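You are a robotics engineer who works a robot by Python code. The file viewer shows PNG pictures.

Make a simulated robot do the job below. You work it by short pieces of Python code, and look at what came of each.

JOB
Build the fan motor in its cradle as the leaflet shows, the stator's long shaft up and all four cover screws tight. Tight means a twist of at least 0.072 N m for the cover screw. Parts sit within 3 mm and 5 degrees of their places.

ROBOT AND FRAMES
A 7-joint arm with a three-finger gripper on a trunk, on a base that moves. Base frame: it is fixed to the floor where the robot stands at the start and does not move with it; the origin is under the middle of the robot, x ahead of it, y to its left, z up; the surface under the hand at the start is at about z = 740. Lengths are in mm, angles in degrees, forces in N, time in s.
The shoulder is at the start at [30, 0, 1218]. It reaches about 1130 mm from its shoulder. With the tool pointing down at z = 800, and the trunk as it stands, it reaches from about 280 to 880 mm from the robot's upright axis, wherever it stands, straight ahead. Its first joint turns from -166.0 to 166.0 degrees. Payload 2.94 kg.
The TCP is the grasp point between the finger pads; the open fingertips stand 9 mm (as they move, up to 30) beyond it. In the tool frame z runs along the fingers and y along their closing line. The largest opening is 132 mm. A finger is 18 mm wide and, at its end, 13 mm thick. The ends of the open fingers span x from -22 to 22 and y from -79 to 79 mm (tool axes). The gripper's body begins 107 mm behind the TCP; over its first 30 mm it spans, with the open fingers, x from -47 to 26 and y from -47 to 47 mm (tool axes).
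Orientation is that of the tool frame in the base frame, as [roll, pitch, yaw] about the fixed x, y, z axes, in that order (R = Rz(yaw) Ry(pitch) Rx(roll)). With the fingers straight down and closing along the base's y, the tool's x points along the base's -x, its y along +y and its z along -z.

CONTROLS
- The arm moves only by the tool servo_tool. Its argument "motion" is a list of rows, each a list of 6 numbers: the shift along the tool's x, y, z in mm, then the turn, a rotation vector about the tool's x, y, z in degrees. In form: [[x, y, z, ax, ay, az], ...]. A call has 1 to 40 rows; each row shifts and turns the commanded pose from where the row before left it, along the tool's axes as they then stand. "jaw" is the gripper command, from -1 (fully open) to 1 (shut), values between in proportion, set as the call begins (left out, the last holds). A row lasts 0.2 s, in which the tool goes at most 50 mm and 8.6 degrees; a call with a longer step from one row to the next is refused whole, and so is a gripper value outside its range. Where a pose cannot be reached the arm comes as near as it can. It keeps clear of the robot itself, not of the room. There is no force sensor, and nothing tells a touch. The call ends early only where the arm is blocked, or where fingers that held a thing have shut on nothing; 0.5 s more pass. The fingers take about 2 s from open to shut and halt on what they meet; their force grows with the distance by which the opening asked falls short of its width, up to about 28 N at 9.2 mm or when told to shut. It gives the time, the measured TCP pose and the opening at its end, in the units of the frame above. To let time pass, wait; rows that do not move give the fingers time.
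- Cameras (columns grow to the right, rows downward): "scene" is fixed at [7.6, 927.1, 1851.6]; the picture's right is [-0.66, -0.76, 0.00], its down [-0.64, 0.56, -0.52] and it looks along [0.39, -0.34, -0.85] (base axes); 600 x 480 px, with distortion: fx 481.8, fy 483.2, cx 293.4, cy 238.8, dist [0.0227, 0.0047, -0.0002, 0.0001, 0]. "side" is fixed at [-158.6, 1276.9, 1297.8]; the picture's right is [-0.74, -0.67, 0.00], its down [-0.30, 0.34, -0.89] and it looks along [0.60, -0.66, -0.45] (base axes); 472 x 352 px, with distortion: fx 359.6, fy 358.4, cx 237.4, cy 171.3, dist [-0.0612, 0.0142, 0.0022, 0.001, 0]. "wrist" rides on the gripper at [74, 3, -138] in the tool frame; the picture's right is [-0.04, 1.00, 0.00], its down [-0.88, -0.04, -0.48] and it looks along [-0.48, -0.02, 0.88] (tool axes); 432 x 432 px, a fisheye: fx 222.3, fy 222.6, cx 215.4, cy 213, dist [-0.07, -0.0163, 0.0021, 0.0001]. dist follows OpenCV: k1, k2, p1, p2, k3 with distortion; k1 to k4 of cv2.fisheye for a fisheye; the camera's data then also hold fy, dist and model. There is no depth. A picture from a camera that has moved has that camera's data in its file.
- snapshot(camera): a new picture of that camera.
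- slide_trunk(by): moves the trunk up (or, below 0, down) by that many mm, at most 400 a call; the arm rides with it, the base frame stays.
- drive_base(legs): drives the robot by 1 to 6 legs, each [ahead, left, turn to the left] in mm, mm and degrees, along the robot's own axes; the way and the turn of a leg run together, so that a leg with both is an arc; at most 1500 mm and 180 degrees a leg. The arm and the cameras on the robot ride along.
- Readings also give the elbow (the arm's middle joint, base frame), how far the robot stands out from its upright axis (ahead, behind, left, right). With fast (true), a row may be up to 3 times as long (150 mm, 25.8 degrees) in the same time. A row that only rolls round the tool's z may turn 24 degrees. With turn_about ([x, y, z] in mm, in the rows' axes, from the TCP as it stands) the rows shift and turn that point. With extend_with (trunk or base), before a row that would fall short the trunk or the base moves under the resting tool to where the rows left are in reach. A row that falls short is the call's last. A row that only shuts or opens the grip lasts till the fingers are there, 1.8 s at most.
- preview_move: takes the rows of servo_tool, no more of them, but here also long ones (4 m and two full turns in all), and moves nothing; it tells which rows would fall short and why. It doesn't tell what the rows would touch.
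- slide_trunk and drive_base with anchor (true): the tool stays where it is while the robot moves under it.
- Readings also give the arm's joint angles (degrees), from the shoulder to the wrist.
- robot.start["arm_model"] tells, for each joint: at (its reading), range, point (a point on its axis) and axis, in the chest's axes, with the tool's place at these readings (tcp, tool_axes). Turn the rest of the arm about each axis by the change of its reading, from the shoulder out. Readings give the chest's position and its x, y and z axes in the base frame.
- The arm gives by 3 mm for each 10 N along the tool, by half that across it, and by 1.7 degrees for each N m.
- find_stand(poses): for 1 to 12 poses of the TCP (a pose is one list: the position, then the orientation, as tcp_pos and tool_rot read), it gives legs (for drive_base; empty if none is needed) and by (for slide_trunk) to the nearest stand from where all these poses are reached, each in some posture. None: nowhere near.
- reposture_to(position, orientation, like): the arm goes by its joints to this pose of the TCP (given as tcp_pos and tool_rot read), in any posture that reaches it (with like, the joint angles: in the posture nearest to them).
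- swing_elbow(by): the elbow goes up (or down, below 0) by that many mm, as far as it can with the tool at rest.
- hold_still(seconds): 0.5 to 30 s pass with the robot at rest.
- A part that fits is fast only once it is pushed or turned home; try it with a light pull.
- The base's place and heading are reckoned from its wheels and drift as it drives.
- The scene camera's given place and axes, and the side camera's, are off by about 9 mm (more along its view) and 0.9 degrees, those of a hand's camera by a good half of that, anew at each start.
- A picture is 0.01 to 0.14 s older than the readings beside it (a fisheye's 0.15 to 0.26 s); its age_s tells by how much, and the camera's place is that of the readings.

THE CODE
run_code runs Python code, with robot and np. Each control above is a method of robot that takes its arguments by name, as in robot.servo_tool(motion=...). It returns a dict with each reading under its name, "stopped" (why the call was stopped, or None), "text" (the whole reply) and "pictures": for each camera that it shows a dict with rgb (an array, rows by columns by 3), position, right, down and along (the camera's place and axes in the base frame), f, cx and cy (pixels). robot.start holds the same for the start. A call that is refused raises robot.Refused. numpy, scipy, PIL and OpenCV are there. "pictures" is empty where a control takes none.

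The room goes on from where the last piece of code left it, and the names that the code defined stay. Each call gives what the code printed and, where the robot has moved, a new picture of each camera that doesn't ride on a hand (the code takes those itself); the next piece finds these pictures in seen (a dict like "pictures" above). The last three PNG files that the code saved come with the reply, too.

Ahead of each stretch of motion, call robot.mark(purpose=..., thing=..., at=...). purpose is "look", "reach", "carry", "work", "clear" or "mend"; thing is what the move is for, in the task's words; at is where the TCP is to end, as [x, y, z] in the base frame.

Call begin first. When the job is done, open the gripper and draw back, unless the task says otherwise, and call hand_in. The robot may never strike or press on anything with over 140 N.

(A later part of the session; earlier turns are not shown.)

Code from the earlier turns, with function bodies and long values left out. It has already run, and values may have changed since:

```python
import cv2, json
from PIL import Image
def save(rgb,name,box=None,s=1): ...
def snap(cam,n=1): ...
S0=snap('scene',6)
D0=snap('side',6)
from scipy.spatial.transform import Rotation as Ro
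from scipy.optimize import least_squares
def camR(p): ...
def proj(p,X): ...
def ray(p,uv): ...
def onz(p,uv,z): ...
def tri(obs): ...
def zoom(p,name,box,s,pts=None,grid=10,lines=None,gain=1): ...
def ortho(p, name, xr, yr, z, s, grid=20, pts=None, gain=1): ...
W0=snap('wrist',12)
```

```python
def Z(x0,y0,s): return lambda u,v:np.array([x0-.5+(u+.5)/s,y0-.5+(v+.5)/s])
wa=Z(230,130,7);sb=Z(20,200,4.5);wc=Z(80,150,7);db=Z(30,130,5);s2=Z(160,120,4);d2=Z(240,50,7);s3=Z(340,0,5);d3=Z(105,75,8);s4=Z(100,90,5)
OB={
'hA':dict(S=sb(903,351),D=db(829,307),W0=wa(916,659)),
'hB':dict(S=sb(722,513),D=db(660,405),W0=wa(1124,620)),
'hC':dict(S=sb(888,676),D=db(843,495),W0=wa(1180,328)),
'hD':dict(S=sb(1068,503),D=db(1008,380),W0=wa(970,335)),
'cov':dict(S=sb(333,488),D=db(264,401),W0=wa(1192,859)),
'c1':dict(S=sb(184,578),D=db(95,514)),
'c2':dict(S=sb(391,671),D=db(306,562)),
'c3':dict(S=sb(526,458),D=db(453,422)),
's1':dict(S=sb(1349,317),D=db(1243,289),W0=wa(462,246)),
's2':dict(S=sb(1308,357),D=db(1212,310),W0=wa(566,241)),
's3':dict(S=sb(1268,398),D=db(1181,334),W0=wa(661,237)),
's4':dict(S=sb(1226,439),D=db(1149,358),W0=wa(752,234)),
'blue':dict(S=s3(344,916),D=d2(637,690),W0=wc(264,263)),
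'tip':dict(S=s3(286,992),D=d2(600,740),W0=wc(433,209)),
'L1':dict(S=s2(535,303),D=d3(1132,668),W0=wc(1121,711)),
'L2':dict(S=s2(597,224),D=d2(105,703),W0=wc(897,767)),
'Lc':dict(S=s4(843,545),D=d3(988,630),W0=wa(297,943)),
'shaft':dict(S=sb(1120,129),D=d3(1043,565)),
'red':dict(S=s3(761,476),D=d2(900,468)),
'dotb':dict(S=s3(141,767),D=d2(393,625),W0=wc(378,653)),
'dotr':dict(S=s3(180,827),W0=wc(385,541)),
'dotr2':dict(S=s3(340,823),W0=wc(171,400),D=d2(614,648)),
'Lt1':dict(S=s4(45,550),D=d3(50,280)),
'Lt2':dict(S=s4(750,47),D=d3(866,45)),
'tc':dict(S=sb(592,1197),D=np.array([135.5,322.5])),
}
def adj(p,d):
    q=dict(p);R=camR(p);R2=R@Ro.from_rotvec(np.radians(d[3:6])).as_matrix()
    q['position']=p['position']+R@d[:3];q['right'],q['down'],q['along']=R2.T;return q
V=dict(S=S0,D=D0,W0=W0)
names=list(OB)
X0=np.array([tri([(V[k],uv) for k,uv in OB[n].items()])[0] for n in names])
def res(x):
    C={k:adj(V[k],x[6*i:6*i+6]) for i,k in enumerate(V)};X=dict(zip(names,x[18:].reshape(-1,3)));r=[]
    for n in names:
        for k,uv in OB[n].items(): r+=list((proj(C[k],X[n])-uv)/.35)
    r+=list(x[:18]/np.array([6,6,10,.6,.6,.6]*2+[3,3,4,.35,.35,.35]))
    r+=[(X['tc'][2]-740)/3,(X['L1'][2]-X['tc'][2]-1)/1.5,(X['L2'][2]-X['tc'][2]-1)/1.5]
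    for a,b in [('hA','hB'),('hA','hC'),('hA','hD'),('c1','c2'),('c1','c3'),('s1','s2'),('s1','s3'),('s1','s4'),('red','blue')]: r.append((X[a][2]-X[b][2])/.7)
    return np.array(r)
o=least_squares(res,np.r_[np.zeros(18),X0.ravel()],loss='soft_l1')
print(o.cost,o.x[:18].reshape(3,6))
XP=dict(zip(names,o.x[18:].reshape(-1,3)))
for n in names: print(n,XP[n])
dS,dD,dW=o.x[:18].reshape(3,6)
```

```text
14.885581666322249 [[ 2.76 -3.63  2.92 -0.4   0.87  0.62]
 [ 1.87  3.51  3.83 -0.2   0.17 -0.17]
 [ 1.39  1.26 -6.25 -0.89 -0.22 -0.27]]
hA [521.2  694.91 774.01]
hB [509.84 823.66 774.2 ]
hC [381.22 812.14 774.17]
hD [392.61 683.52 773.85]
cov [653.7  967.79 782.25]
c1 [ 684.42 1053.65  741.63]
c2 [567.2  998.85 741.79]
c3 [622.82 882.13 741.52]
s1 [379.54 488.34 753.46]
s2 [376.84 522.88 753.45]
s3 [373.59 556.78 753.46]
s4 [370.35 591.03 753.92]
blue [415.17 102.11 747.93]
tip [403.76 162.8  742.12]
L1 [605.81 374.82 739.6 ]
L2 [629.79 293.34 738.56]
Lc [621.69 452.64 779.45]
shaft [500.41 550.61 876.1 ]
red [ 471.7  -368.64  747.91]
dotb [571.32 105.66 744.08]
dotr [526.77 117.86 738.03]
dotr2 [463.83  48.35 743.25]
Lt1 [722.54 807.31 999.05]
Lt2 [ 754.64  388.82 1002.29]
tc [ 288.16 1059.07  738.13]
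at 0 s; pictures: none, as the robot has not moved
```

```python
Sc=adj(S0,dS);Dc=adj(D0,dD);Wc=adj(W0,dW)
def circ(c,r,n=72,a0=0,a1=360):
    a=np.radians(np.linspace(a0,a1,n,endpoint=False));return np.c_[c[0]+r*np.cos(a),c[1]+r*np.sin(a),np.full(n,c[2])]
from scipy.ndimage import map_coordinates, gaussian_filter1d
def edges(p,X,Xo,pol=0,w=2.5,ch=None,thr=4):
    # X: model pts, Xo: pts displaced outward. pol +1: brighter outward
    u=proj(p,X);n=proj(p,Xo)-u;n/=np.linalg.norm(n,axis=1)[:,None]
    t=np.gradient(u,axis=0);t/=np.linalg.norm(t,axis=1)[:,None];nn=np.c_[t[:,1],-t[:,0]];n=nn*np.sign((nn*n).sum(1))[:,None]
    s=np.arange(-w-1,w+1.01,.1);Q=u[:,None]+s[None,:,None]*n[:,None]
    im=p['rgb'].astype(float)
    pr=np.stack([map_coordinates(im[...,k],[Q[...,1],Q[...,0]],order=3,mode='nearest') for k in range(3)],-1)
    g=gaussian_filter1d(pr,4,axis=1,order=1)*10
    if pol==0: g=np.linalg.norm(g,axis=-1)/1.7
    else: g=pol*(g@np.array(ch if ch is not None else [1/3]*3))
    g=g[:,10:-10];i=g.argmax(1);ok=(g.max(1)>thr)&(i>0)&(i<g.shape[1]-1)
    return (u+s[10:-10][i][:,None]*n),n,ok
def fitc(views,c,r,pol=0,w=2.5,fixz=False,fixr=False,n=72,ch=None,its=3):
    # views: list of (p,a0,a1)
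    x=np.array([*c,r],float);x0=x.copy()
    for it in range(its):
        E=[]
        for p,a0,a1 in views:
            E.append(edges(p,circ(x[:3],x[3],n,a0,a1),circ(x[:3],x[3]+1,n,a0,a1),pol,w if it==0 else min(w,1.5),ch))
        def f(y):
            rr=[((proj(p,circ(y[:3],y[3],n,a0,a1))-e[0])*e[1]).sum(1)[e[2]] for (p,a0,a1),e in zip(views,E)]
            return np.r_[np.concatenate(rr),(y[2]-x0[2])*(100 if fixz else .001),(y[3]-x0[3])*(100 if fixr else .001)]
        o=least_squares(f,x,loss='soft_l1',f_scale=.3);x=o.x
    return x,np.median(abs(o.fun)),[e[0][e[2]] for e in E]
A=lambda *ps:[(p,0,360) for p in ps]
out={}
for nm,vs,c,r,pol in [('fl_out',A(Sc,Dc),(451.2,753.5,774),100,-1),('fl_in',A(Sc,Dc),(451.2,753.5,774),80,1),('ring_o',A(Sc,Dc,Wc),(492,338,757),80,-1),('ring_i',A(Sc,Dc,Wc),(492,338,757),68,1),('seat_o',A(Sc,Dc),(451.2,753.5,760),22,-1),('seat_i',A(Sc,Dc),(451.2,753.5,760),18,1),('cov_o',A(Sc,Dc),(653.6,967.9,742),99,0),('hub',A(Sc,Dc),(653.6,967.9,782),25,0),('stator',A(Sc),(500.4,550.6,790),67,0)]:
    x,m,E=fitc(vs,c,r,pol,w=1.5 if 'seat' in nm else 2.5,fixz=len(vs)==1);out[nm]=x;print(nm,x,m)
pts=np.vstack([circ(x[:3],x[3],40) for x in out.values()])
zoom(Sc,'a.png',(40,170,370,370),4.5,proj(Sc,pts));zoom(Dc,'b.png',(30,130,310,270),5,proj(Dc,pts))
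# leaflet rectified
a=XP['Lt1'];ex=XP['Lt2']-a;ey=XP['L1']-XP['Lt2']
uu,vv=np.meshgrid(np.linspace(0,1,1400),np.linspace(0,1,1000));G=a+uu[...,None]*ex+vv[...,None]*ey
uv=proj(Sc,G).astype(np.float32);Image.fromarray(cv2.remap(S0['rgb'],uv[...,0],uv[...,1],cv2.INTER_LANCZOS4)).save('c.png')
```

```text
fl_out [450.61 754.01 774.08  99.8 ] 0.10095116922927773
fl_in [451.35 753.83 773.27  81.15] 0.09876036251517076
ring_o [494.86 335.36 756.26  80.77] 0.10227568399457776
ring_i [494.55 335.32 755.92  69.43] 0.10543176026112522
seat_o [451.16 753.99 757.68  23.1 ] 0.18074274157270756
seat_i [451.07 754.05 756.87  18.2 ] 0.18671563401757318
cov_o [653.76 968.12 741.85  99.51] 0.09990033004231083
hub [653.68 968.18 781.68  24.72] 0.12528893773385102
stator [498.63 552.75 790.    62.13] 0.5363663246520264
at 0 s; pictures: a.png, b.png, c.png
```

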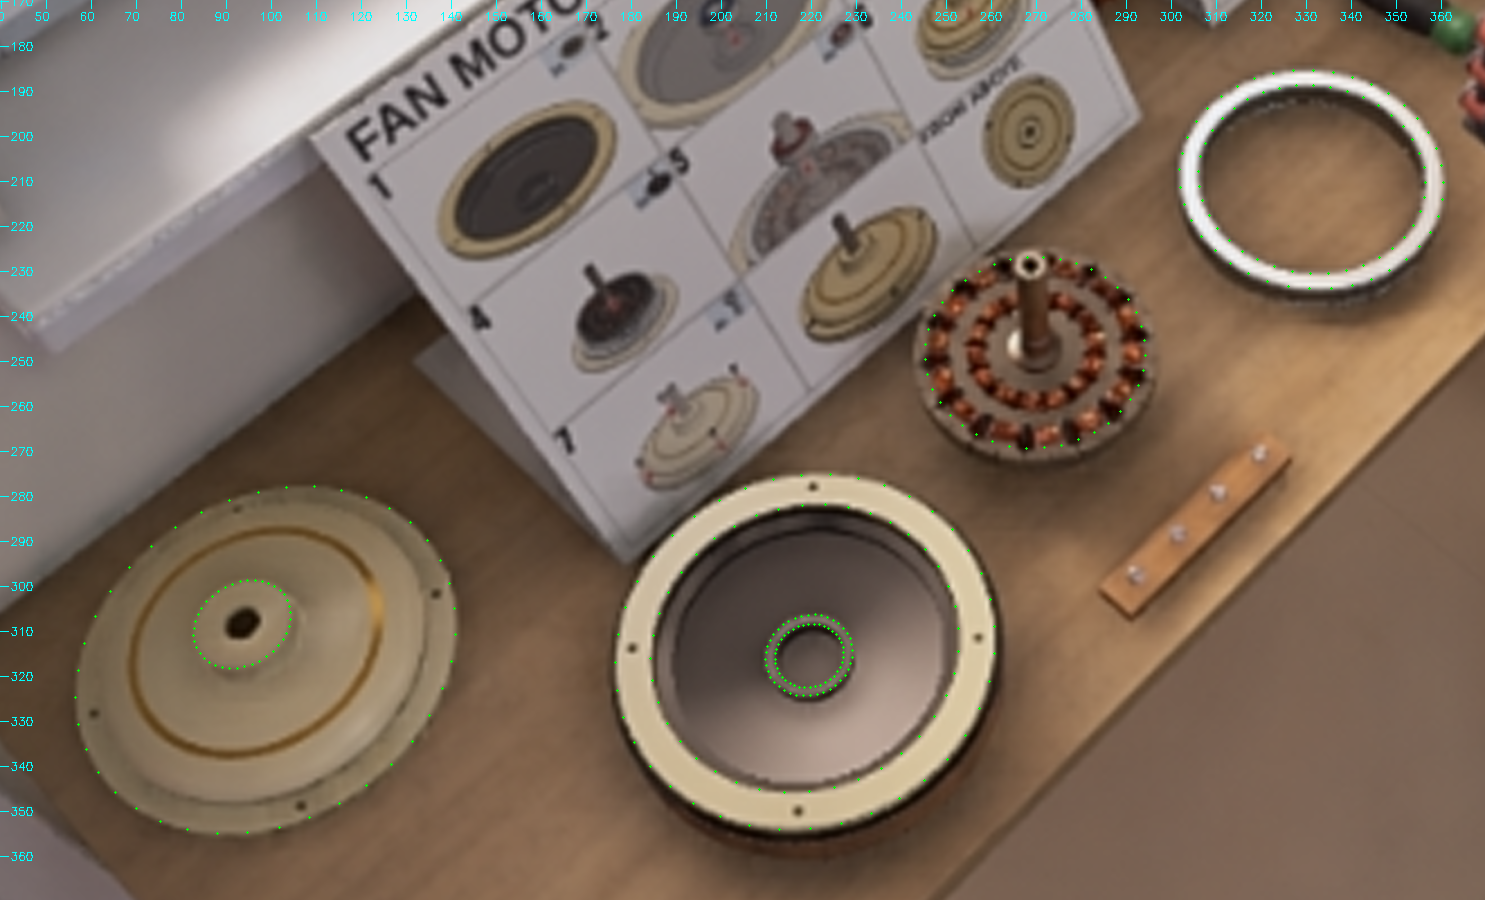

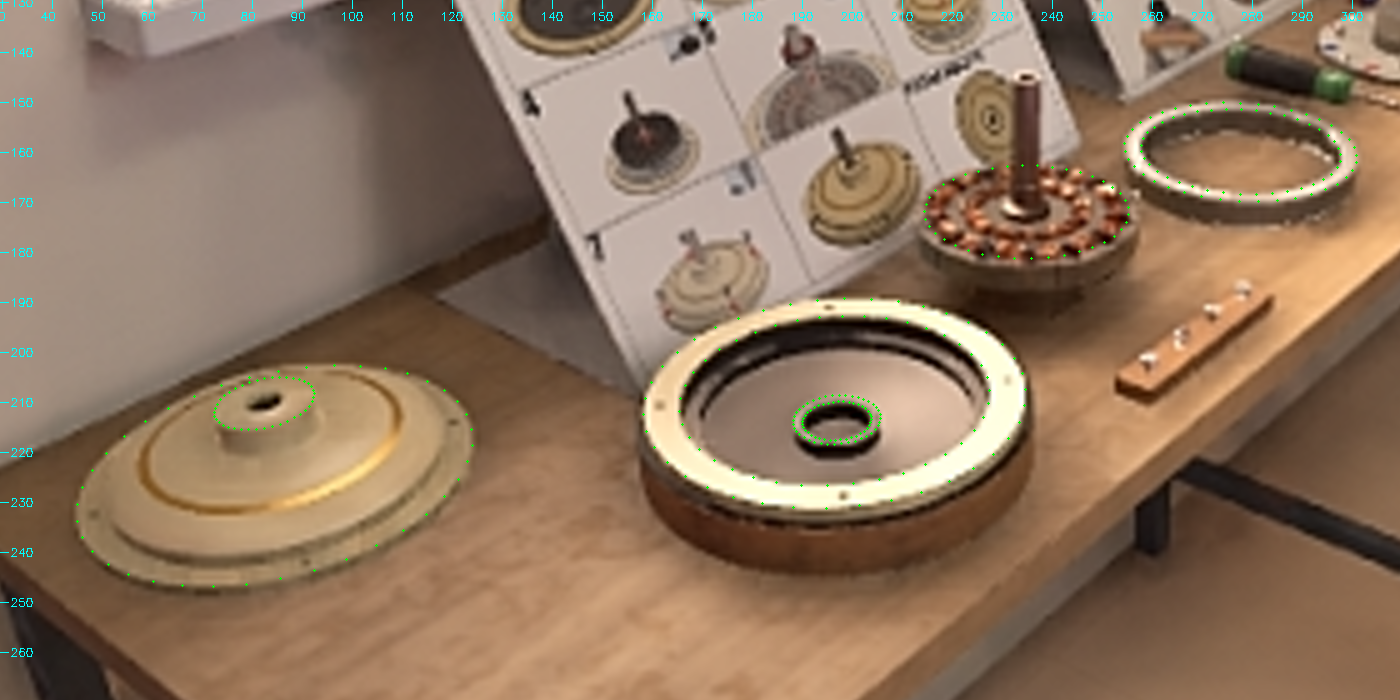

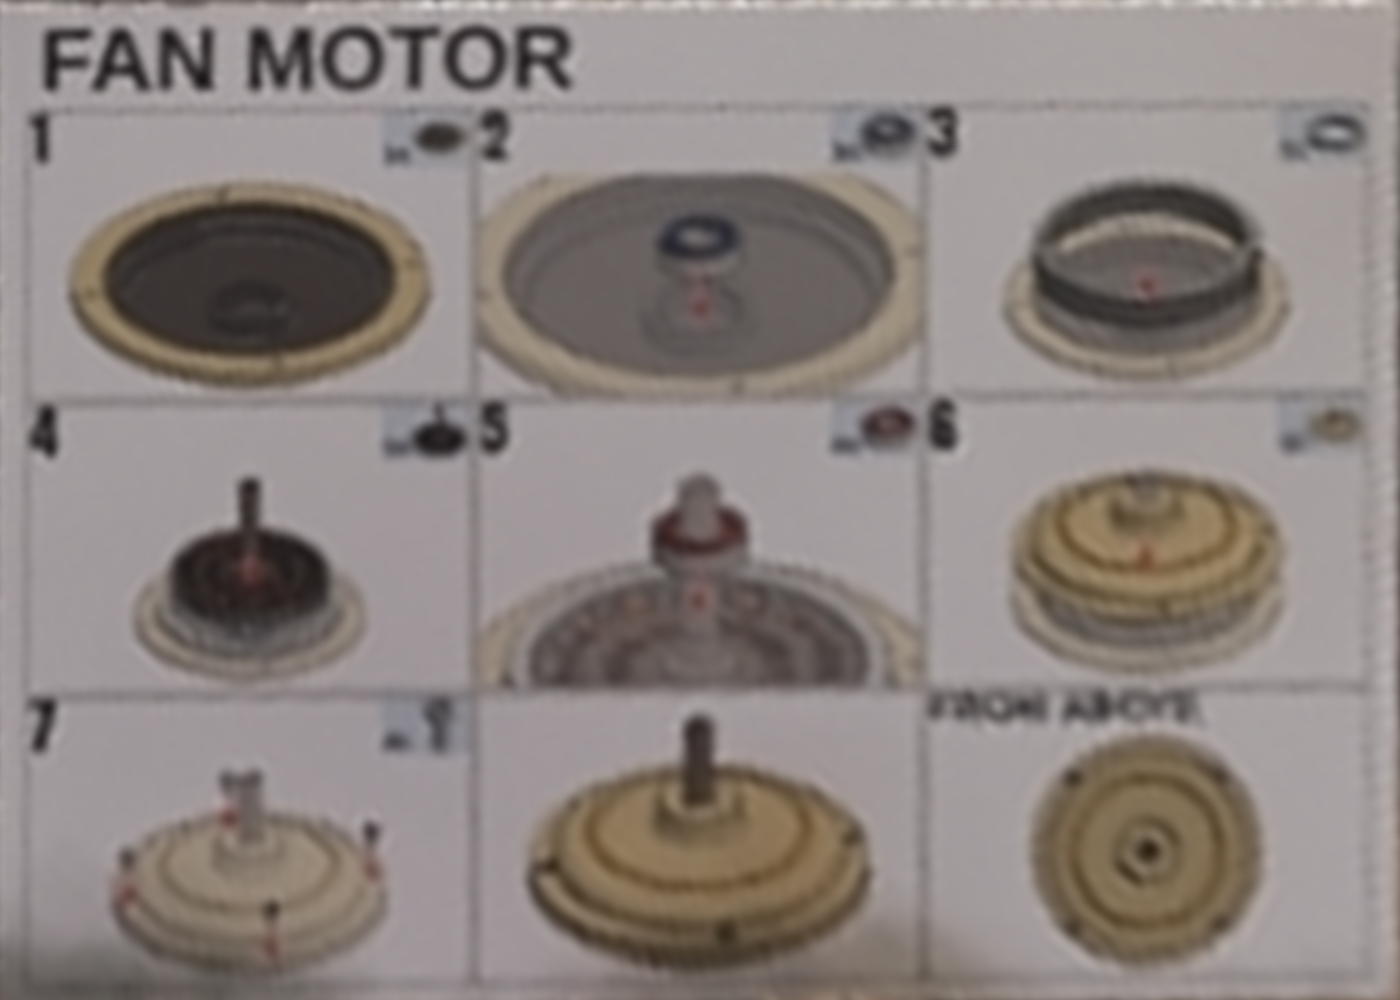

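```python
def pose(r): return np.array(r['tcp_pos'],float),Ro.from_euler('xyz',r['tool_rot'],degrees=True).as_matrix()
p0,R0=pose(robot.start)
tp=np.array([[x,y,9] for x in(-22,-4,4,22) for y in (66,79)]+[[x,y,9] for x in(-9,9) for y in (-66,-79)])
G=p0+tp@R0.T
zoom(Sc,'a.png',(350,100,470,220),9,proj(Sc,G));zoom(Dc,'b.png',(295,15,385,115),10,proj(Dc,G));zoom(Wc,'c.png',(50,160,390,340),4,proj(Wc,G))
print(robot.find_stand(poses=[[472,-369,775,180,0,180],[654,968,795,180,0,180],[451,754,930,180,0,180],[415,102,770,180,0,180]]))
print(robot.snapshot(camera='side').keys())
print([m for m in dir(robot) if m[0]!='_'])
```

```text
{'stopped': None, 'text': 'legs: [[225.0, 300.0, 0.0]]\nby: 0.0', 'legs': [[225.0, 300.0, 0.0]], 'by': 0.0, 'pictures': {}}
dict_keys(['stopped', 'text', 'taken', 'pictures'])
['Refused', 'start']
at 0 s; pictures: scene, side, a.png, b.png, c.png
```

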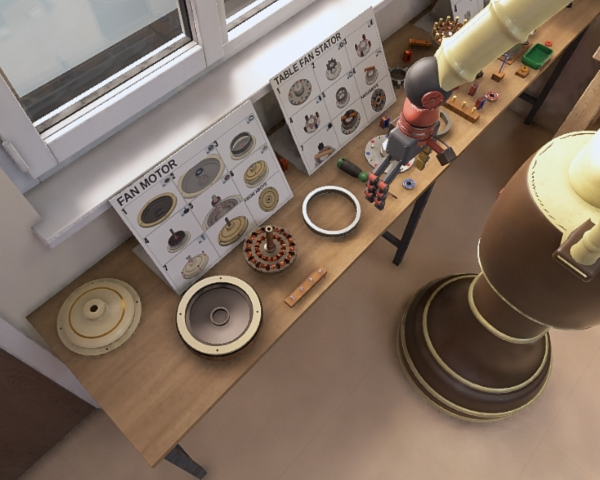

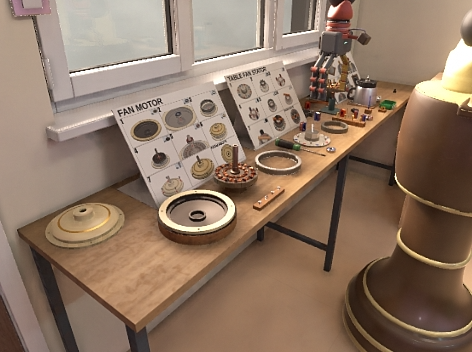

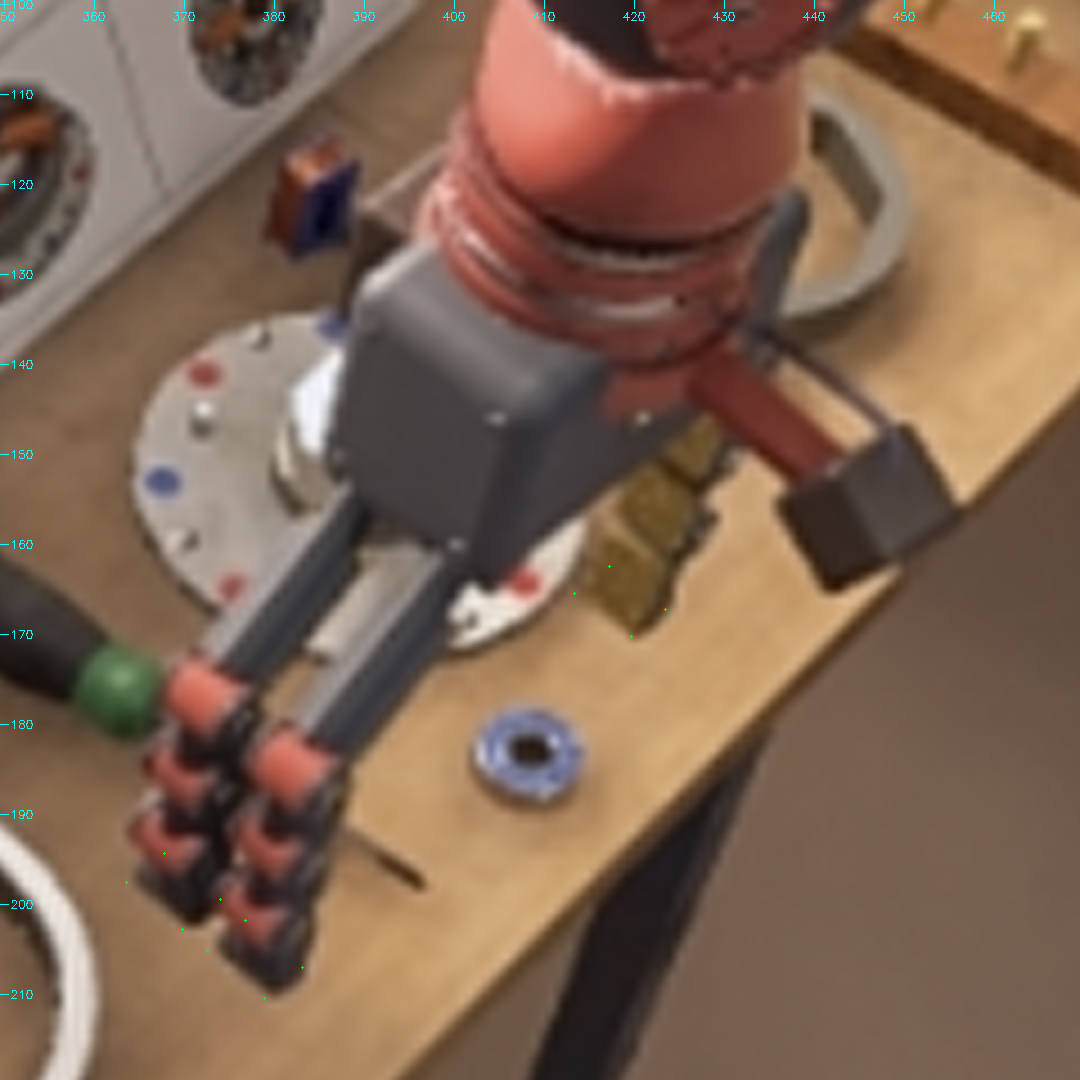

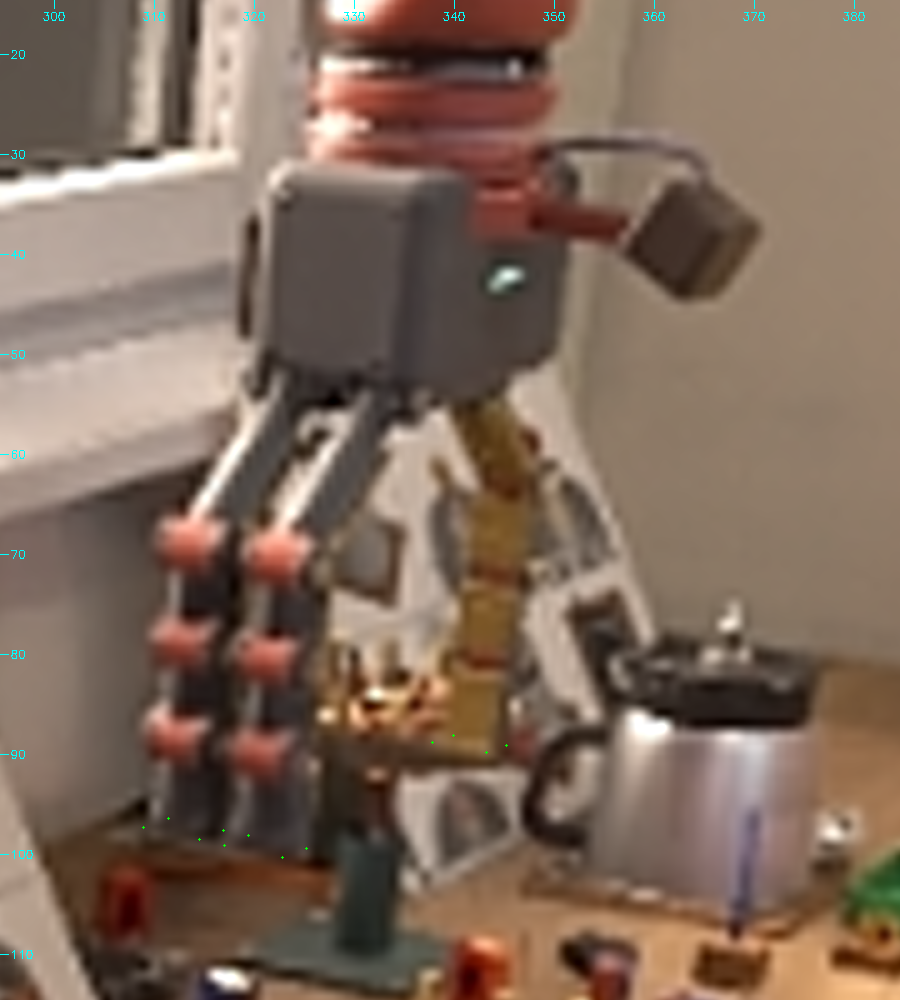

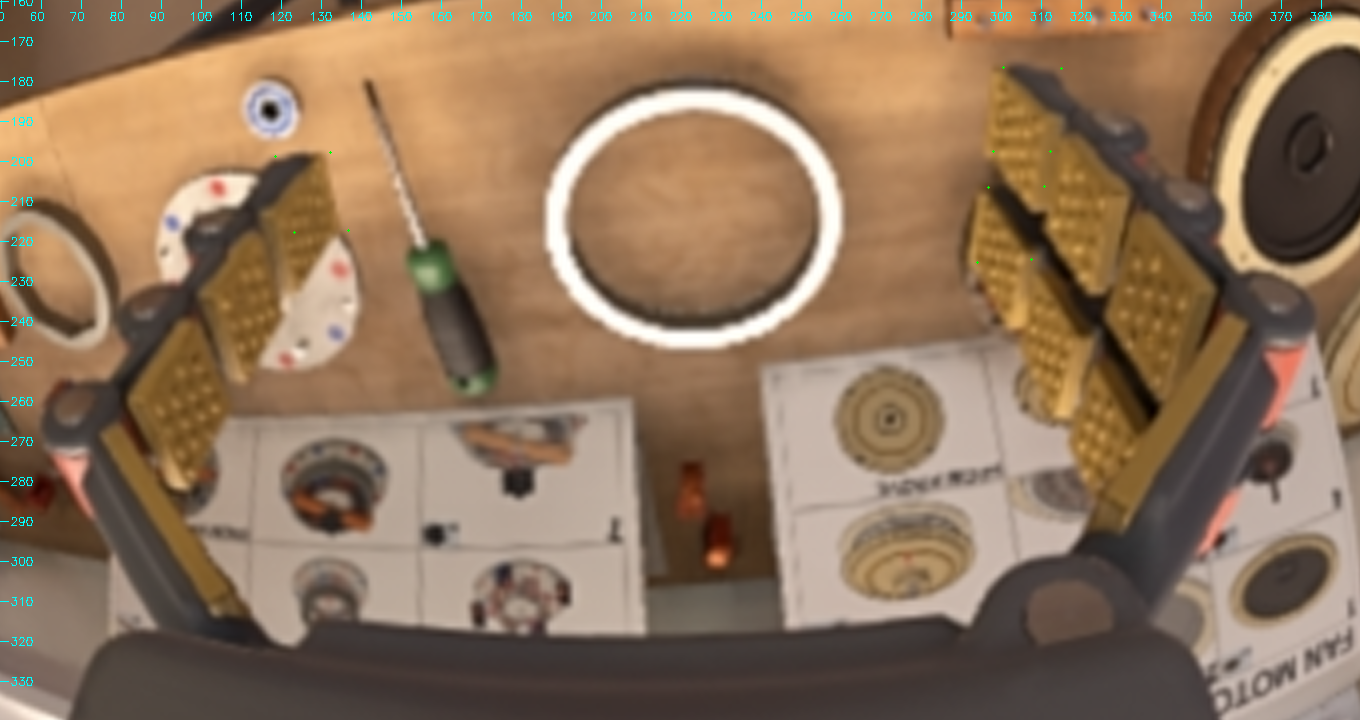

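```python
from scipy.spatial.transform import Slerp
print('leg',onz(Sc,(398,263),0))
def Rd(yaw=0): return Ro.from_euler('xyz',[180,0,180+yaw],degrees=True).as_matrix()
class St: pass
st=St(); st.r=robot.start; st.cp,st.cR=pose(robot.start); LOG=[]
def jw(w): return float(np.clip(1-w/66.,-1,1))
def rep(r,quiet=False):
    st.r=r;p,R=pose(r);LOG.append((st.cp.copy(),st.cR.copy(),{k:v for k,v in r.items() if k!='pictures'}))
    if not quiet or r['stopped']: print('t',r['t'],'p',p,'rot',r['tool_rot'],'w',r['gripper_width'],'| p-cmd',p-st.cp,'rot-cmd',Ro.from_matrix(R@st.cR.T).as_rotvec(degrees=True),'stop',r['stopped'])
def rows_of(path):
    rows=[];p,R=st.cp,st.cR
    for q,Q in path:
        rows.append([*map(float,R.T@(q-p)),*map(float,Ro.from_matrix(R.T@Q).as_rotvec(degrees=True))]);p,R=q,Q
    return rows
def run(path,w=None,quiet=False):
    for i in range(0,len(path),40):
        seg=path[i:i+40];kw={} if w is None else dict(jaw=jw(w))
        r=robot.servo_tool(motion=rows_of(seg),**kw);st.cp,st.cR=np.array(seg[-1][0]),seg[-1][1];rep(r,quiet)
        if r['stopped']: print(r['text']);raise RuntimeError('stopped')
    return r
def plan(wps,R=None,v=40,wv=8,blend=40,rwin=(0,1)):
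    R=st.cR if R is None else R
    P=[st.cp]+[np.array(w,float) for w in wps];pts=[P[0]]
    for i in range(1,len(P)-1):
        a,b,c=P[i-1],P[i],P[i+1];la,lc=np.linalg.norm(a-b),np.linalg.norm(c-b)
        A_=b+(a-b)/la*min(blend,la*.5);C_=b+(c-b)/lc*min(blend,lc*.5)
        for t in np.linspace(0,1,12): pts.append((1-t)**2*A_+2*t*(1-t)*b+t*t*C_)
    pts=np.array(pts+[P[-1]]);s=np.r_[0,np.cumsum(np.linalg.norm(np.diff(pts,axis=0),axis=1)+1e-9)]
    rv=Ro.from_matrix(st.cR.T@R).as_rotvec();ang=np.degrees(np.linalg.norm(rv))
    need=max(s[-1]/v,ang/wv/(rwin[1]-rwin[0]));n=1
    while True:
        k=np.arange(n);sp=np.minimum(1,np.minimum((k+1)/2.5,(n-k)/3.))
        if sp.sum()>=need: break
        n+=1
    u=np.cumsum(sp)/sp.sum()
    return [(np.array([np.interp(t*s[-1],s,pts[:,j]) for j in range(3)]),st.cR@Ro.from_rotvec(rv*np.clip((t-rwin[0])/(rwin[1]-rwin[0]),0,1)).as_matrix()) for t in u]
def go(*wps,R=None,w=None,quiet=False,**k): return run(plan(wps,R,**k),w,quiet)
def grip(w): return run([(st.cp,st.cR)],w)
def mark(pu,th,at): robot.mark(purpose=pu,thing=th,at=[float(a) for a in at])
WV={}
def look(name,n=10):
    snap('wrist',1);p=snap('wrist',n);p['tp'],p['tR']=pose(st.r);p['w']=st.r['gripper_width'];p['cp'],p['cR']=st.cp.copy(),st.cR.copy();WV[name]=p;return p
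W0['tp'],W0['tR']=p0,R0;W0['w']=131.9;W0['cp'],W0['cR']=p0,R0;WV['W0']=W0
mark('reach','blue bearing',[415,102,773])
r=go([415,102,900],[415,102,825],R=Rd(),w=56)
print(r['text']);print(r['pictures'].keys())
W1=look('W1');c=adj(W1,dW)
zoom(c,'a.png',(0,0,432,432),3,proj(c,circ(XP['blue'],17.5)),grid=20)
for k,p in WV.items(): print(p['tR'].T@(p['position']-p['tp']),Ro.from_matrix(p['tR'].T@camR(p)).as_rotvec(degrees=True))
```

```text
leg [431.58 -88.33   0.  ]
t 3.4 p [411.8 101.3 825.4] rot [180.0, 0.0, 180.0] w 56.0 | p-cmd [-3.2 -0.7  0.4] rot-cmd [-0. -0. -0.] stop None
t: 3.4
tcp_pos: [411.8, 101.3, 825.4]
tool_rot: [180.0, 0.0, 180.0]
gripper_width: 56.0
joint angles: [-14.8, 16.7, 46.2, 107.5, 0.1, 9.4, 14.7]
elbow: [301.3, 75.0, 1494.5]
joints allow a turn about the tool's z of: [160.0, -180.0]
trunk travel left (down, up): [-282.0, 258.0]
robot x, y, heading: [0.5, 1.2, -0.2]
stands out: [469.0, 270.0, 286.0, 270.0]
chest position: [4.4, 2.6, 1217.7]
chest axes: [[1.0, 0.0, -0.0039], [0.0, 1.0, -0.0018], [0.0039, 0.0018, 1.0]]
dict_keys([])
[  75.34    2.16 -136.37] [-22.03 -22.69  90.39]
[  71.6    4.7 -138.7] [-21.96 -22.87  90.47]
at 3 s; pictures: scene, side, a.png
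```

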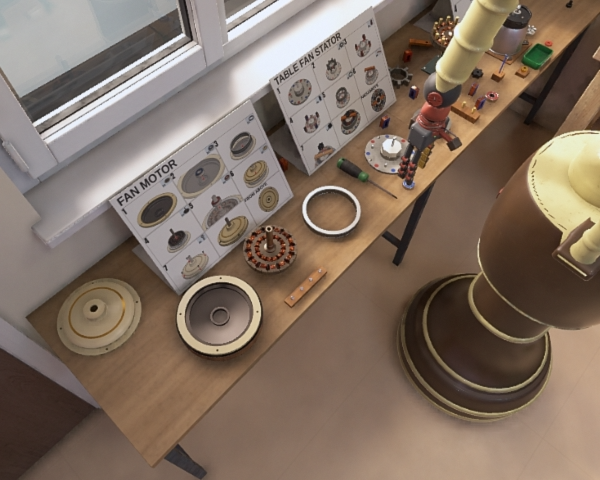

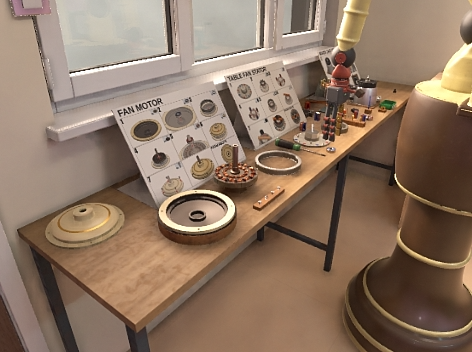

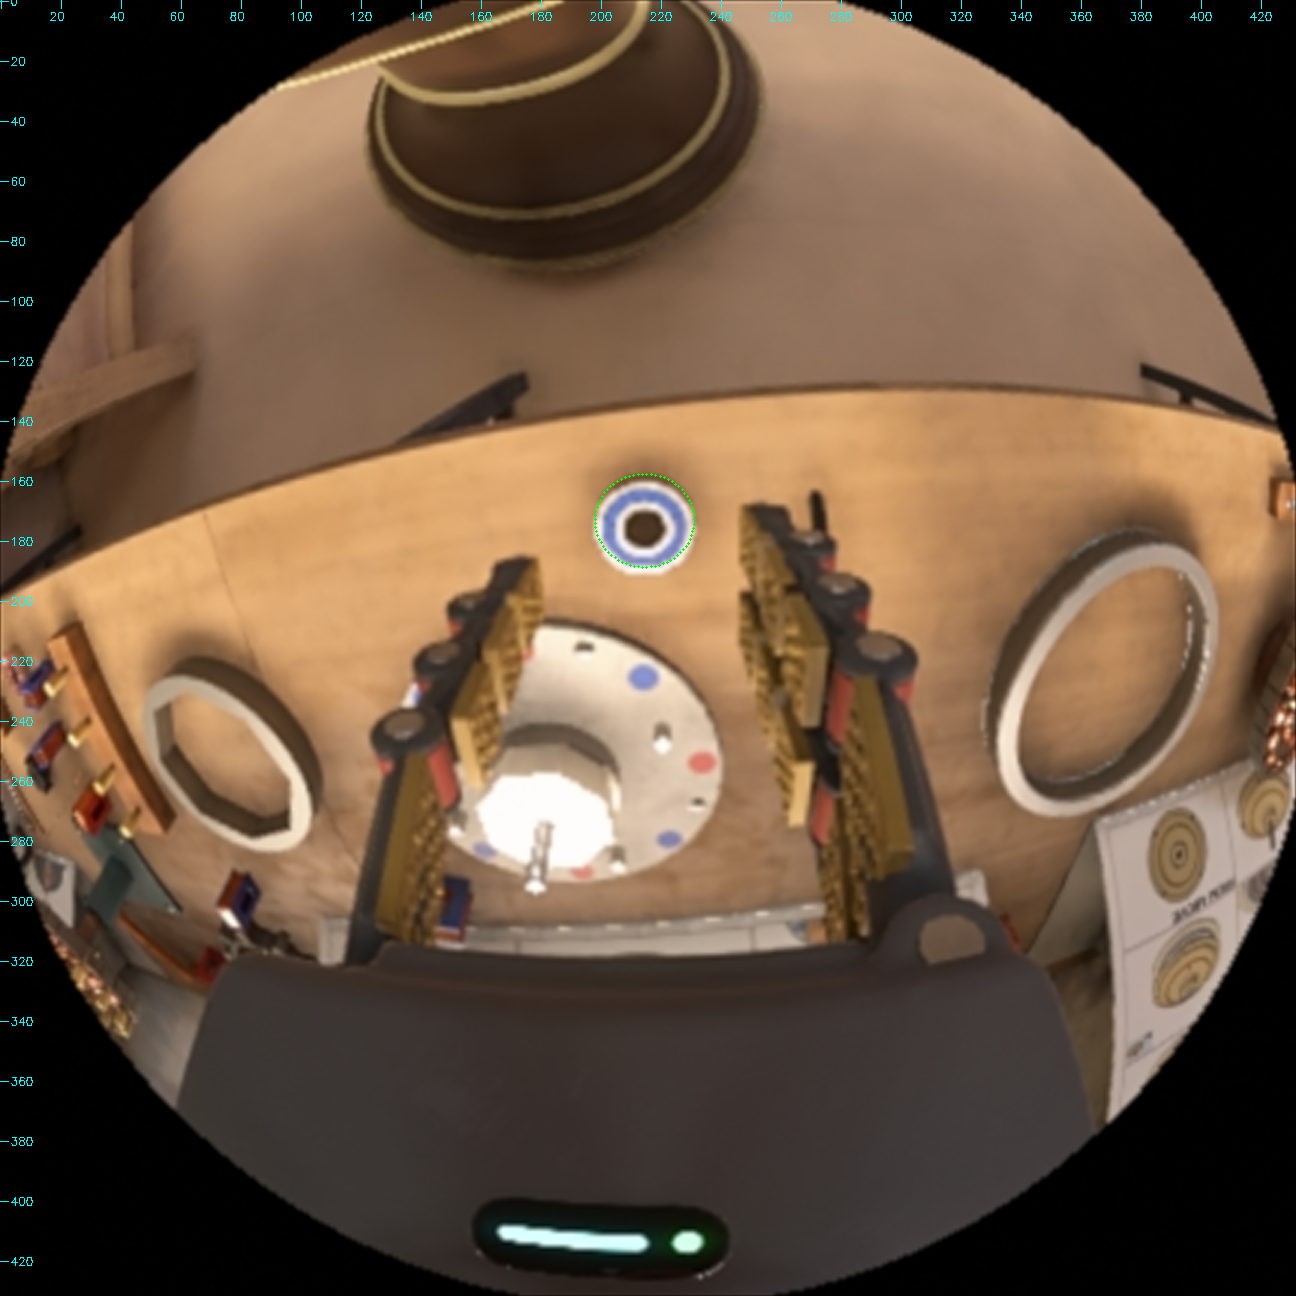

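```python
S1=snap('scene',3);D1=snap('side',3)
zoom(W1,'a.png',(130,145,300,305),8)
zoom(W1,'b.png',(310,140,432,340),6)
zoom(S1,'c.png',(325,115,445,215),10)
```

```text
at 3 s; pictures: a.png, b.png, c.png
```

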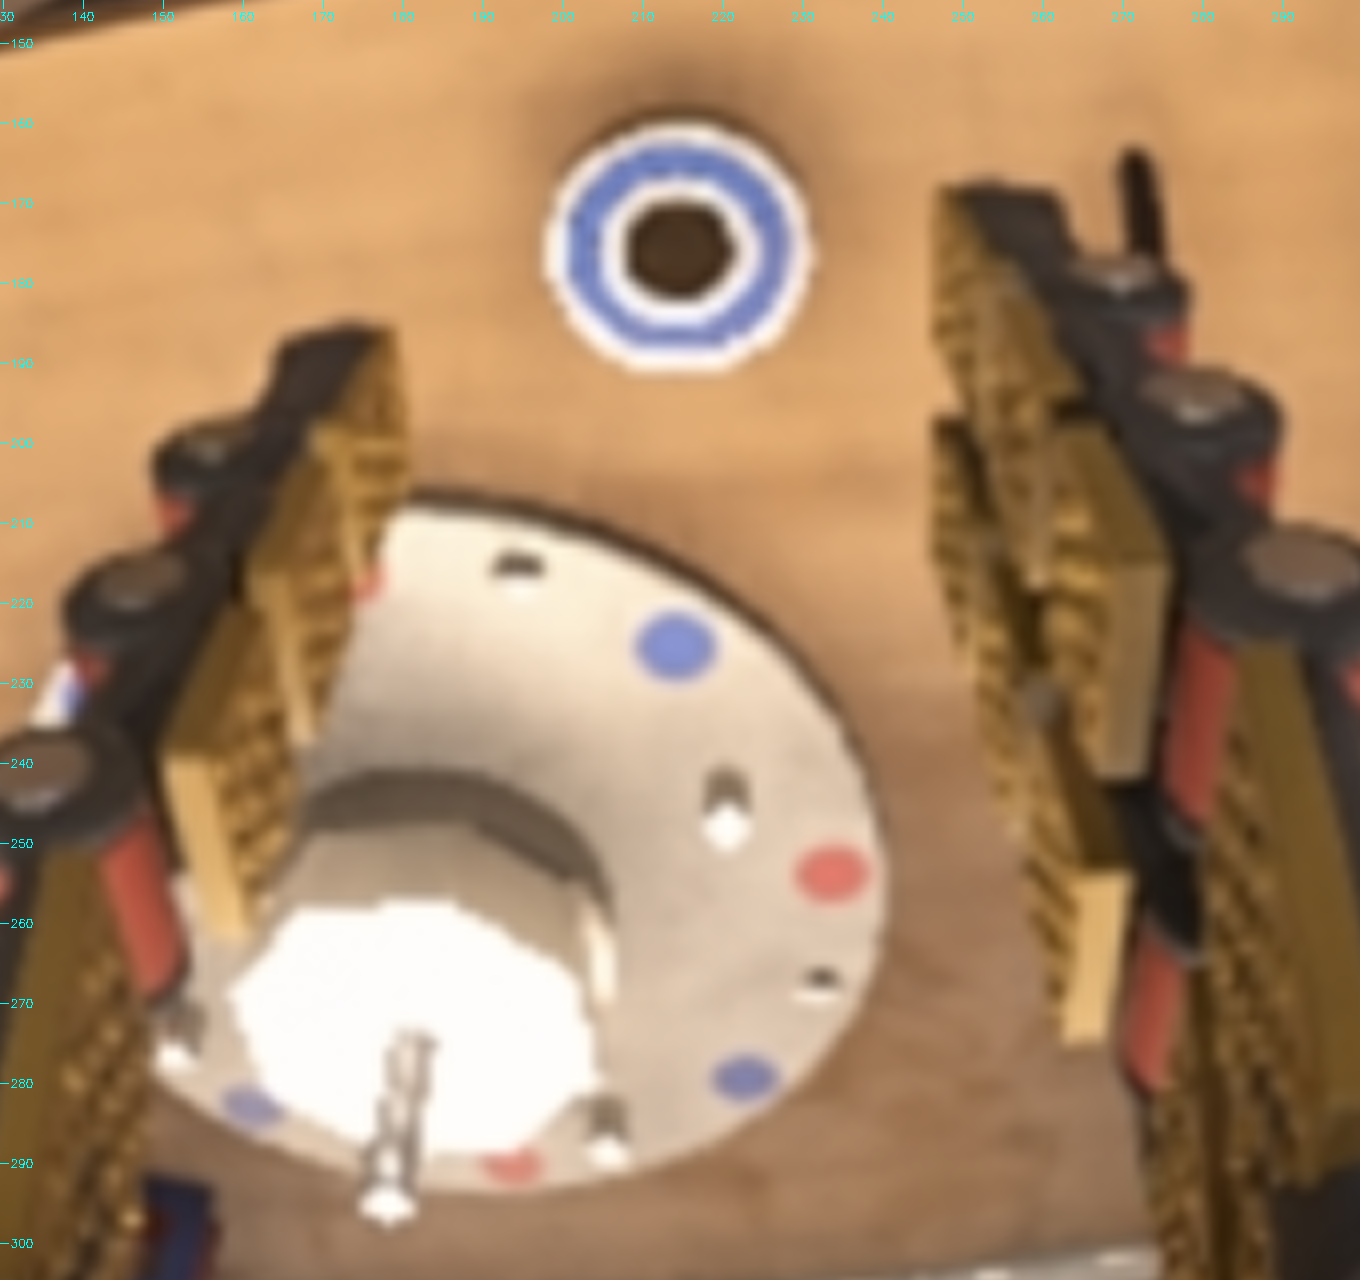

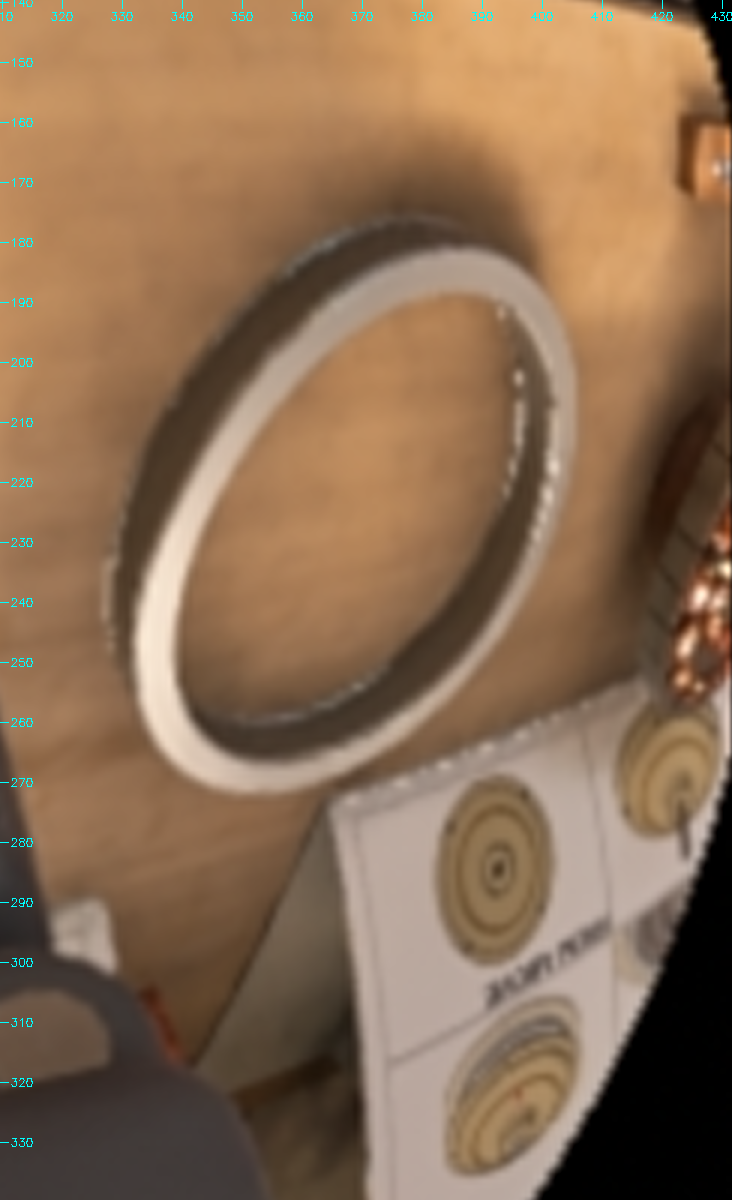

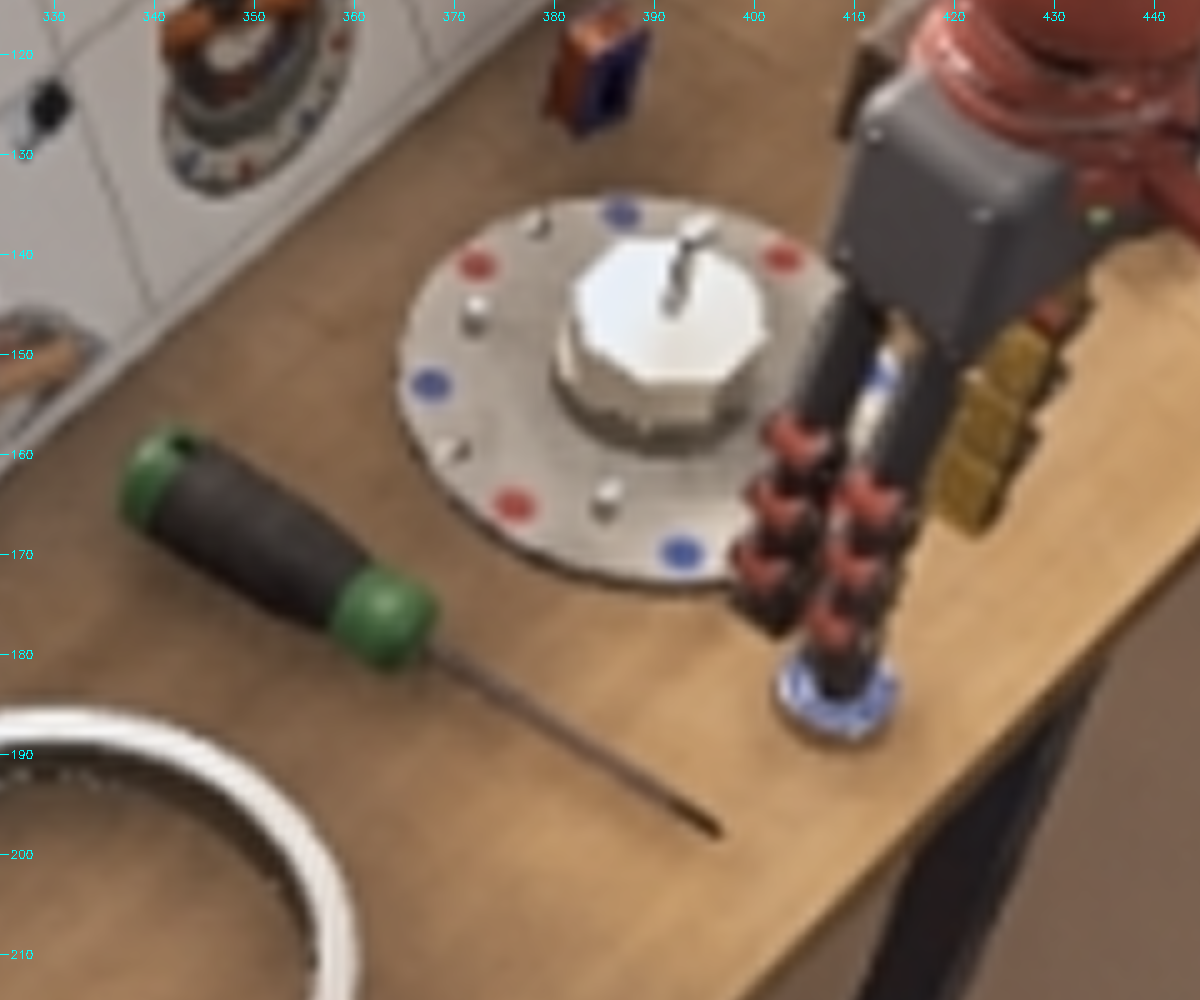

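```python
za=Z(130,145,8);zb=Z(310,140,6);zc=Z(325,115,10)
OB['blue']['W1']=za(679,247.5);OB['tip']['W1']=za(1135,148);OB['tip']['S']=zc(723,835)
OB['dotb']['W1']=za(744,1078);OB['dotb']['S']=zc(431,384);OB['dotr']['W1']=za(832,873);OB['dotr']['S']=zc(514,506)
OB['dotb2']=dict(W1=za(676,647),S=zc(682,553),D=d2(540,662));OB['dotr3']=dict(W1=za(512,1167),S=zc(477,266),W0=wc(291,699));OB['dotb3']=dict(W1=za(252,1107),S=zc(621,214))
OB['L1']['W1']=zb(332,799);OB['Lc']['W1']=zb(497,870);OB['L2']['W1']=zb(105,901)
FP=[('W0',1,0,-1,wc(357,341)),('W0',-1,0,-1,wc(385,480)),('W0',1,13,1,wa(482,329)),('W0',-1,13,1,wa(468,482)),('W0',1,-13,1,wa(454,546)),('W0',-1,-13,1,wa(433,668)),
('W1',1,0,-1,za(395,327)),('W1',-1,0,-1,za(410,470)),('W1',1,13,1,za(936,186)),('W1',1,-13,1,za(932,420)),('W1',-1,-13,1,za(929,555))]
HE0p=np.array([74,3,-138.]);HE0R=Ro.from_rotvec([-22,-22.78,90.43],degrees=True).as_matrix()
def mkcam(p,pos,R):
    q=dict(p);q['position']=pos;q['right'],q['down'],q['along']=R.T;return q
rv=lambda d:Ro.from_rotvec(np.radians(d)).as_matrix()
PAR={'S':dS.copy(),'D':dD.copy(),'he':dW.copy(),'pad':np.array([9,0.]),'L_W0':np.array([9.]),'L_W1':np.array([28.]),'zt':np.array([739.])}
for n in OB: PAR['X_'+n]=XP[n].copy() if n in XP else onz(Sc,OB[n]['S'],743)
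EQZ=[('hA','hB'),('hA','hC'),('hA','hD'),('c1','c2'),('c1','c3'),('s1','s2'),('s1','s3'),('s1','s4'),('dotb','dotr'),('dotb','dotr2'),('dotb','dotr3'),('dotb','dotb2'),('dotb','dotb3')]
CE=[] # circle edge sets: (view,centre name,radius name,angles,pts,normals)
STAND={'W0':0,'W1':0};EXTRA=[]
def toolcam(P=None,p=None):
    P=P or PAR;return mkcam(p or W0,HE0p+HE0R@P['he'][:3],HE0R@rv(P['he'][3:]))
def tpose(k,P=None):
    P=P or PAR;d=P['V_'+k];return WV[k]['cp']+d[:3],rv(d[3:])@WV[k]['cR']
def cam(k,P=None):
    P=P or PAR
    if k in 'SD': return adj(S0 if k=='S' else D0,P[k])
    t,R=tpose(k,P);return mkcam(WV[k],t+R@(HE0p+HE0R@P['he'][:3]),R@HE0R@rv(P['he'][3:]))
def standT(s,P,t):
    if s==0: return t,np.eye(3)
    d=P['B%d'%s];R=rv([0,0,d[2]]);return R@(t-[450,750,0])+[450+d[0],750+d[1],0],R
def resid(P):
    C={k:cam(k,P) for k in ['S','D']+list(STAND)};r=[]
    for k in C:
        ns=[n for n in OB if k in OB[n]]
        if ns: r.append(((proj(C[k],[P['X_'+n] for n in ns])-[OB[n][k] for n in ns])/.3).ravel())
    for k,cn,rn,a,u,nn in CE:
        c=P['X_'+cn];X=c+P['R_'+rn][0]*np.c_[np.cos(a),np.sin(a),0*a];r.append(((proj(C[k],X)-u)*nn).sum(1)/.5)
    r+=[P['S']/[6,6,10,.6,.6,.6],P['D']/[6,6,10,.6,.6,.6],P['he']/[3,3,5,.4,.4,.4],(P['pad']-[9,0])/[.5,.5],(P['L_W0']-9)/.4,(P['zt']-740)/3]
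    tc=toolcam(P)
    for k,sx,x0,sy,uv in FP: r.append((proj(tc,[x0+sx*P['pad'][0],sy*(WV[k]['w']/2+P['pad'][1]),P['L_'+k][0]])-uv)/.6)
    for k,s in STAND.items():
        t,R=tpose(k,P);p=WV[k]
        t1,Rb=standT(s,P,p['tp']);t2,_=standT(s,P,p['position']-p['tR']@HE0p);t3,_=standT(s,P,p['cp']+P['c%d'%s])
        r+=[(t-t1)/1.6,(t-t2)/1.6,(t-t3)/p.get('sig',.8),Ro.from_matrix(R@(Rb@p['tR']).T).as_rotvec(degrees=True)/.15]
    r.append(np.array([(P['X_'+a][2]-P['X_'+b][2])/.2 for a,b in EQZ]+[(P['X_tc'][2]-P['zt'][0])/.5,(P['X_L1'][2]-P['zt'][0]-1)/1.5,(P['X_L2'][2]-P['X_L1'][2])/.5,(P['X_red'][2]-P['X_blue'][2]-1)/1]))
    for f in EXTRA: r.append(np.atleast_1d(f(P)))
    return np.concatenate(r)
def solve(keys=None):
    for k,s in STAND.items():
        PAR.setdefault('V_'+k,np.zeros(6));PAR.setdefault('c%d'%s,np.zeros(3))
        if s: PAR.setdefault('B%d'%s,np.zeros(3))
    keys=keys or list(PAR);ix=np.cumsum([0]+[len(PAR[k]) for k in keys])
    def un(x): P=dict(PAR);P.update({k:x[ix[i]:ix[i+1]] for i,k in enumerate(keys)});return P
    o=least_squares(lambda x:resid(un(x)),np.concatenate([PAR[k] for k in keys]),loss='soft_l1',x_scale='jac',max_nfev=25,ftol=1e-5)
    PAR.update(un(o.x));sd=np.sqrt(np.diag(np.linalg.pinv(o.jac.T@o.jac)));st.sd={k:sd[ix[i]:ix[i+1]] for i,k in enumerate(keys)};print('cost',o.cost,len(o.fun))
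def addcirc(k,cn,rn,pol,a0=0,a1=360,n=36,w=2,ch=None,p=None):
    c=cam(k)
    if p is not None: c['rgb']=p['rgb']
    X=PAR['X_'+cn];r=PAR['R_'+rn][0];u,nn,ok=edges(c,circ(X,r,n,a0,a1),circ(X,r+1,n,a0,a1),pol,w,ch)
    CE[:]=[e for e in CE if e[:3]!=(k,cn,rn)];CE.append((k,cn,rn,np.radians(np.linspace(a0,a1,n,endpoint=False))[ok],u[ok],nn[ok]))
def show(*ks):
    for k in ks: print(k,PAR[k],'+-',st.sd.get(k))
import time;t=time.time();solve()
PAR['X_ring']=np.array([494.7,335.3,756.1])+PAR['X_blue']-XP['blue'];PAR['R_ro']=np.array([80.7]);PAR['R_ri']=np.array([69.5])
for k in ['S','D','W0','W1']: addcirc(k,'ring','ro',-1,ch=[0,0,1]);addcirc(k,'ring','ri',1,ch=[0,0,1])
solve();print(time.time()-t)
show('S','D','he','pad','L_W0','L_W1','zt','V_W0','V_W1','c0','X_blue','X_ring','R_ro','R_ri','X_hA','X_hC','X_tip','X_dotb')
print(toolcam()['position'])
c=cam('W1')
for r_,pol in[(17.5,-1),(14.5,1),(9.7,-1),(7.3,1)]: print(fitc(A(c),PAR['X_blue'],r_,pol,w=1.5,fixz=True,ch=[0,0,1] if r_>17 else [1,0,0])[:2])
```

```text
cost 29.211773821004027 247
cost 56.808020087555064 535
4.632959842681885
S [ 2.8  -3.29  6.54 -0.43  0.95  0.51] +- [3.76 4.28 4.61 0.19 0.17 0.19]
D [ 4.52  2.35  7.07 -0.23  0.15 -0.24] +- [3.72 2.81 4.8  0.13 0.16 0.18]
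he [ 2.77 -0.67 -6.09 -0.71 -0.26 -0.36] +- [0.57 0.67 1.33 0.19 0.16 0.16]
pad [8.83 0.44] +- [0.23 0.41]
L_W0 [9.01] +- [0.4]
L_W1 [30.99] +- [1.09]
zt [740.38] +- [1.88]
V_W0 [-0.88  0.09  0.17 -0.02 -0.08  0.02] +- [1.03 0.97 1.03 0.12 0.15 0.11]
V_W1 [-1.61 -0.12  0.03 -0.07  0.03  0.01] +- [1.11 1.03 0.99 0.13 0.13 0.12]
c0 [-1.24 -0.02  0.1 ] +- [1.18 1.08 1.09]
X_blue [413.47 102.61 748.37] +- [1.5  1.12 2.21]
X_ring [491.67 336.74 758.64] +- [1.56 1.17 1.7 ]
R_ro [80.24] +- [0.3]
R_ri [69.02] +- [0.27]
X_hA [517.71 694.19 776.  ] +- [2.21 2.12 1.77]
X_hC [378.56 810.56 776.02] +- [2.22 2.42 1.78]
X_tip [401.88 164.03 743.67] +- [1.42 1.06 1.95]
X_dotb [568.64 107.65 745.91] +- [1.93 1.27 1.97]
[  77.36    5.91 -143.04]
(array([413.9 , 102.37, 748.37,  17.41]), np.float64(0.09920310511353544))
(array([413.6 , 102.41, 748.37,  14.53]), np.float64(0.1004190311307449))
(array([414.02, 102.41, 748.37,  10.44]), np.float64(0.10342311494954495))
(array([413.8 , 102.44, 748.37,   7.1 ]), np.float64(0.10635987345851708))
at 3 s; pictures: none, as the robot has not moved
```

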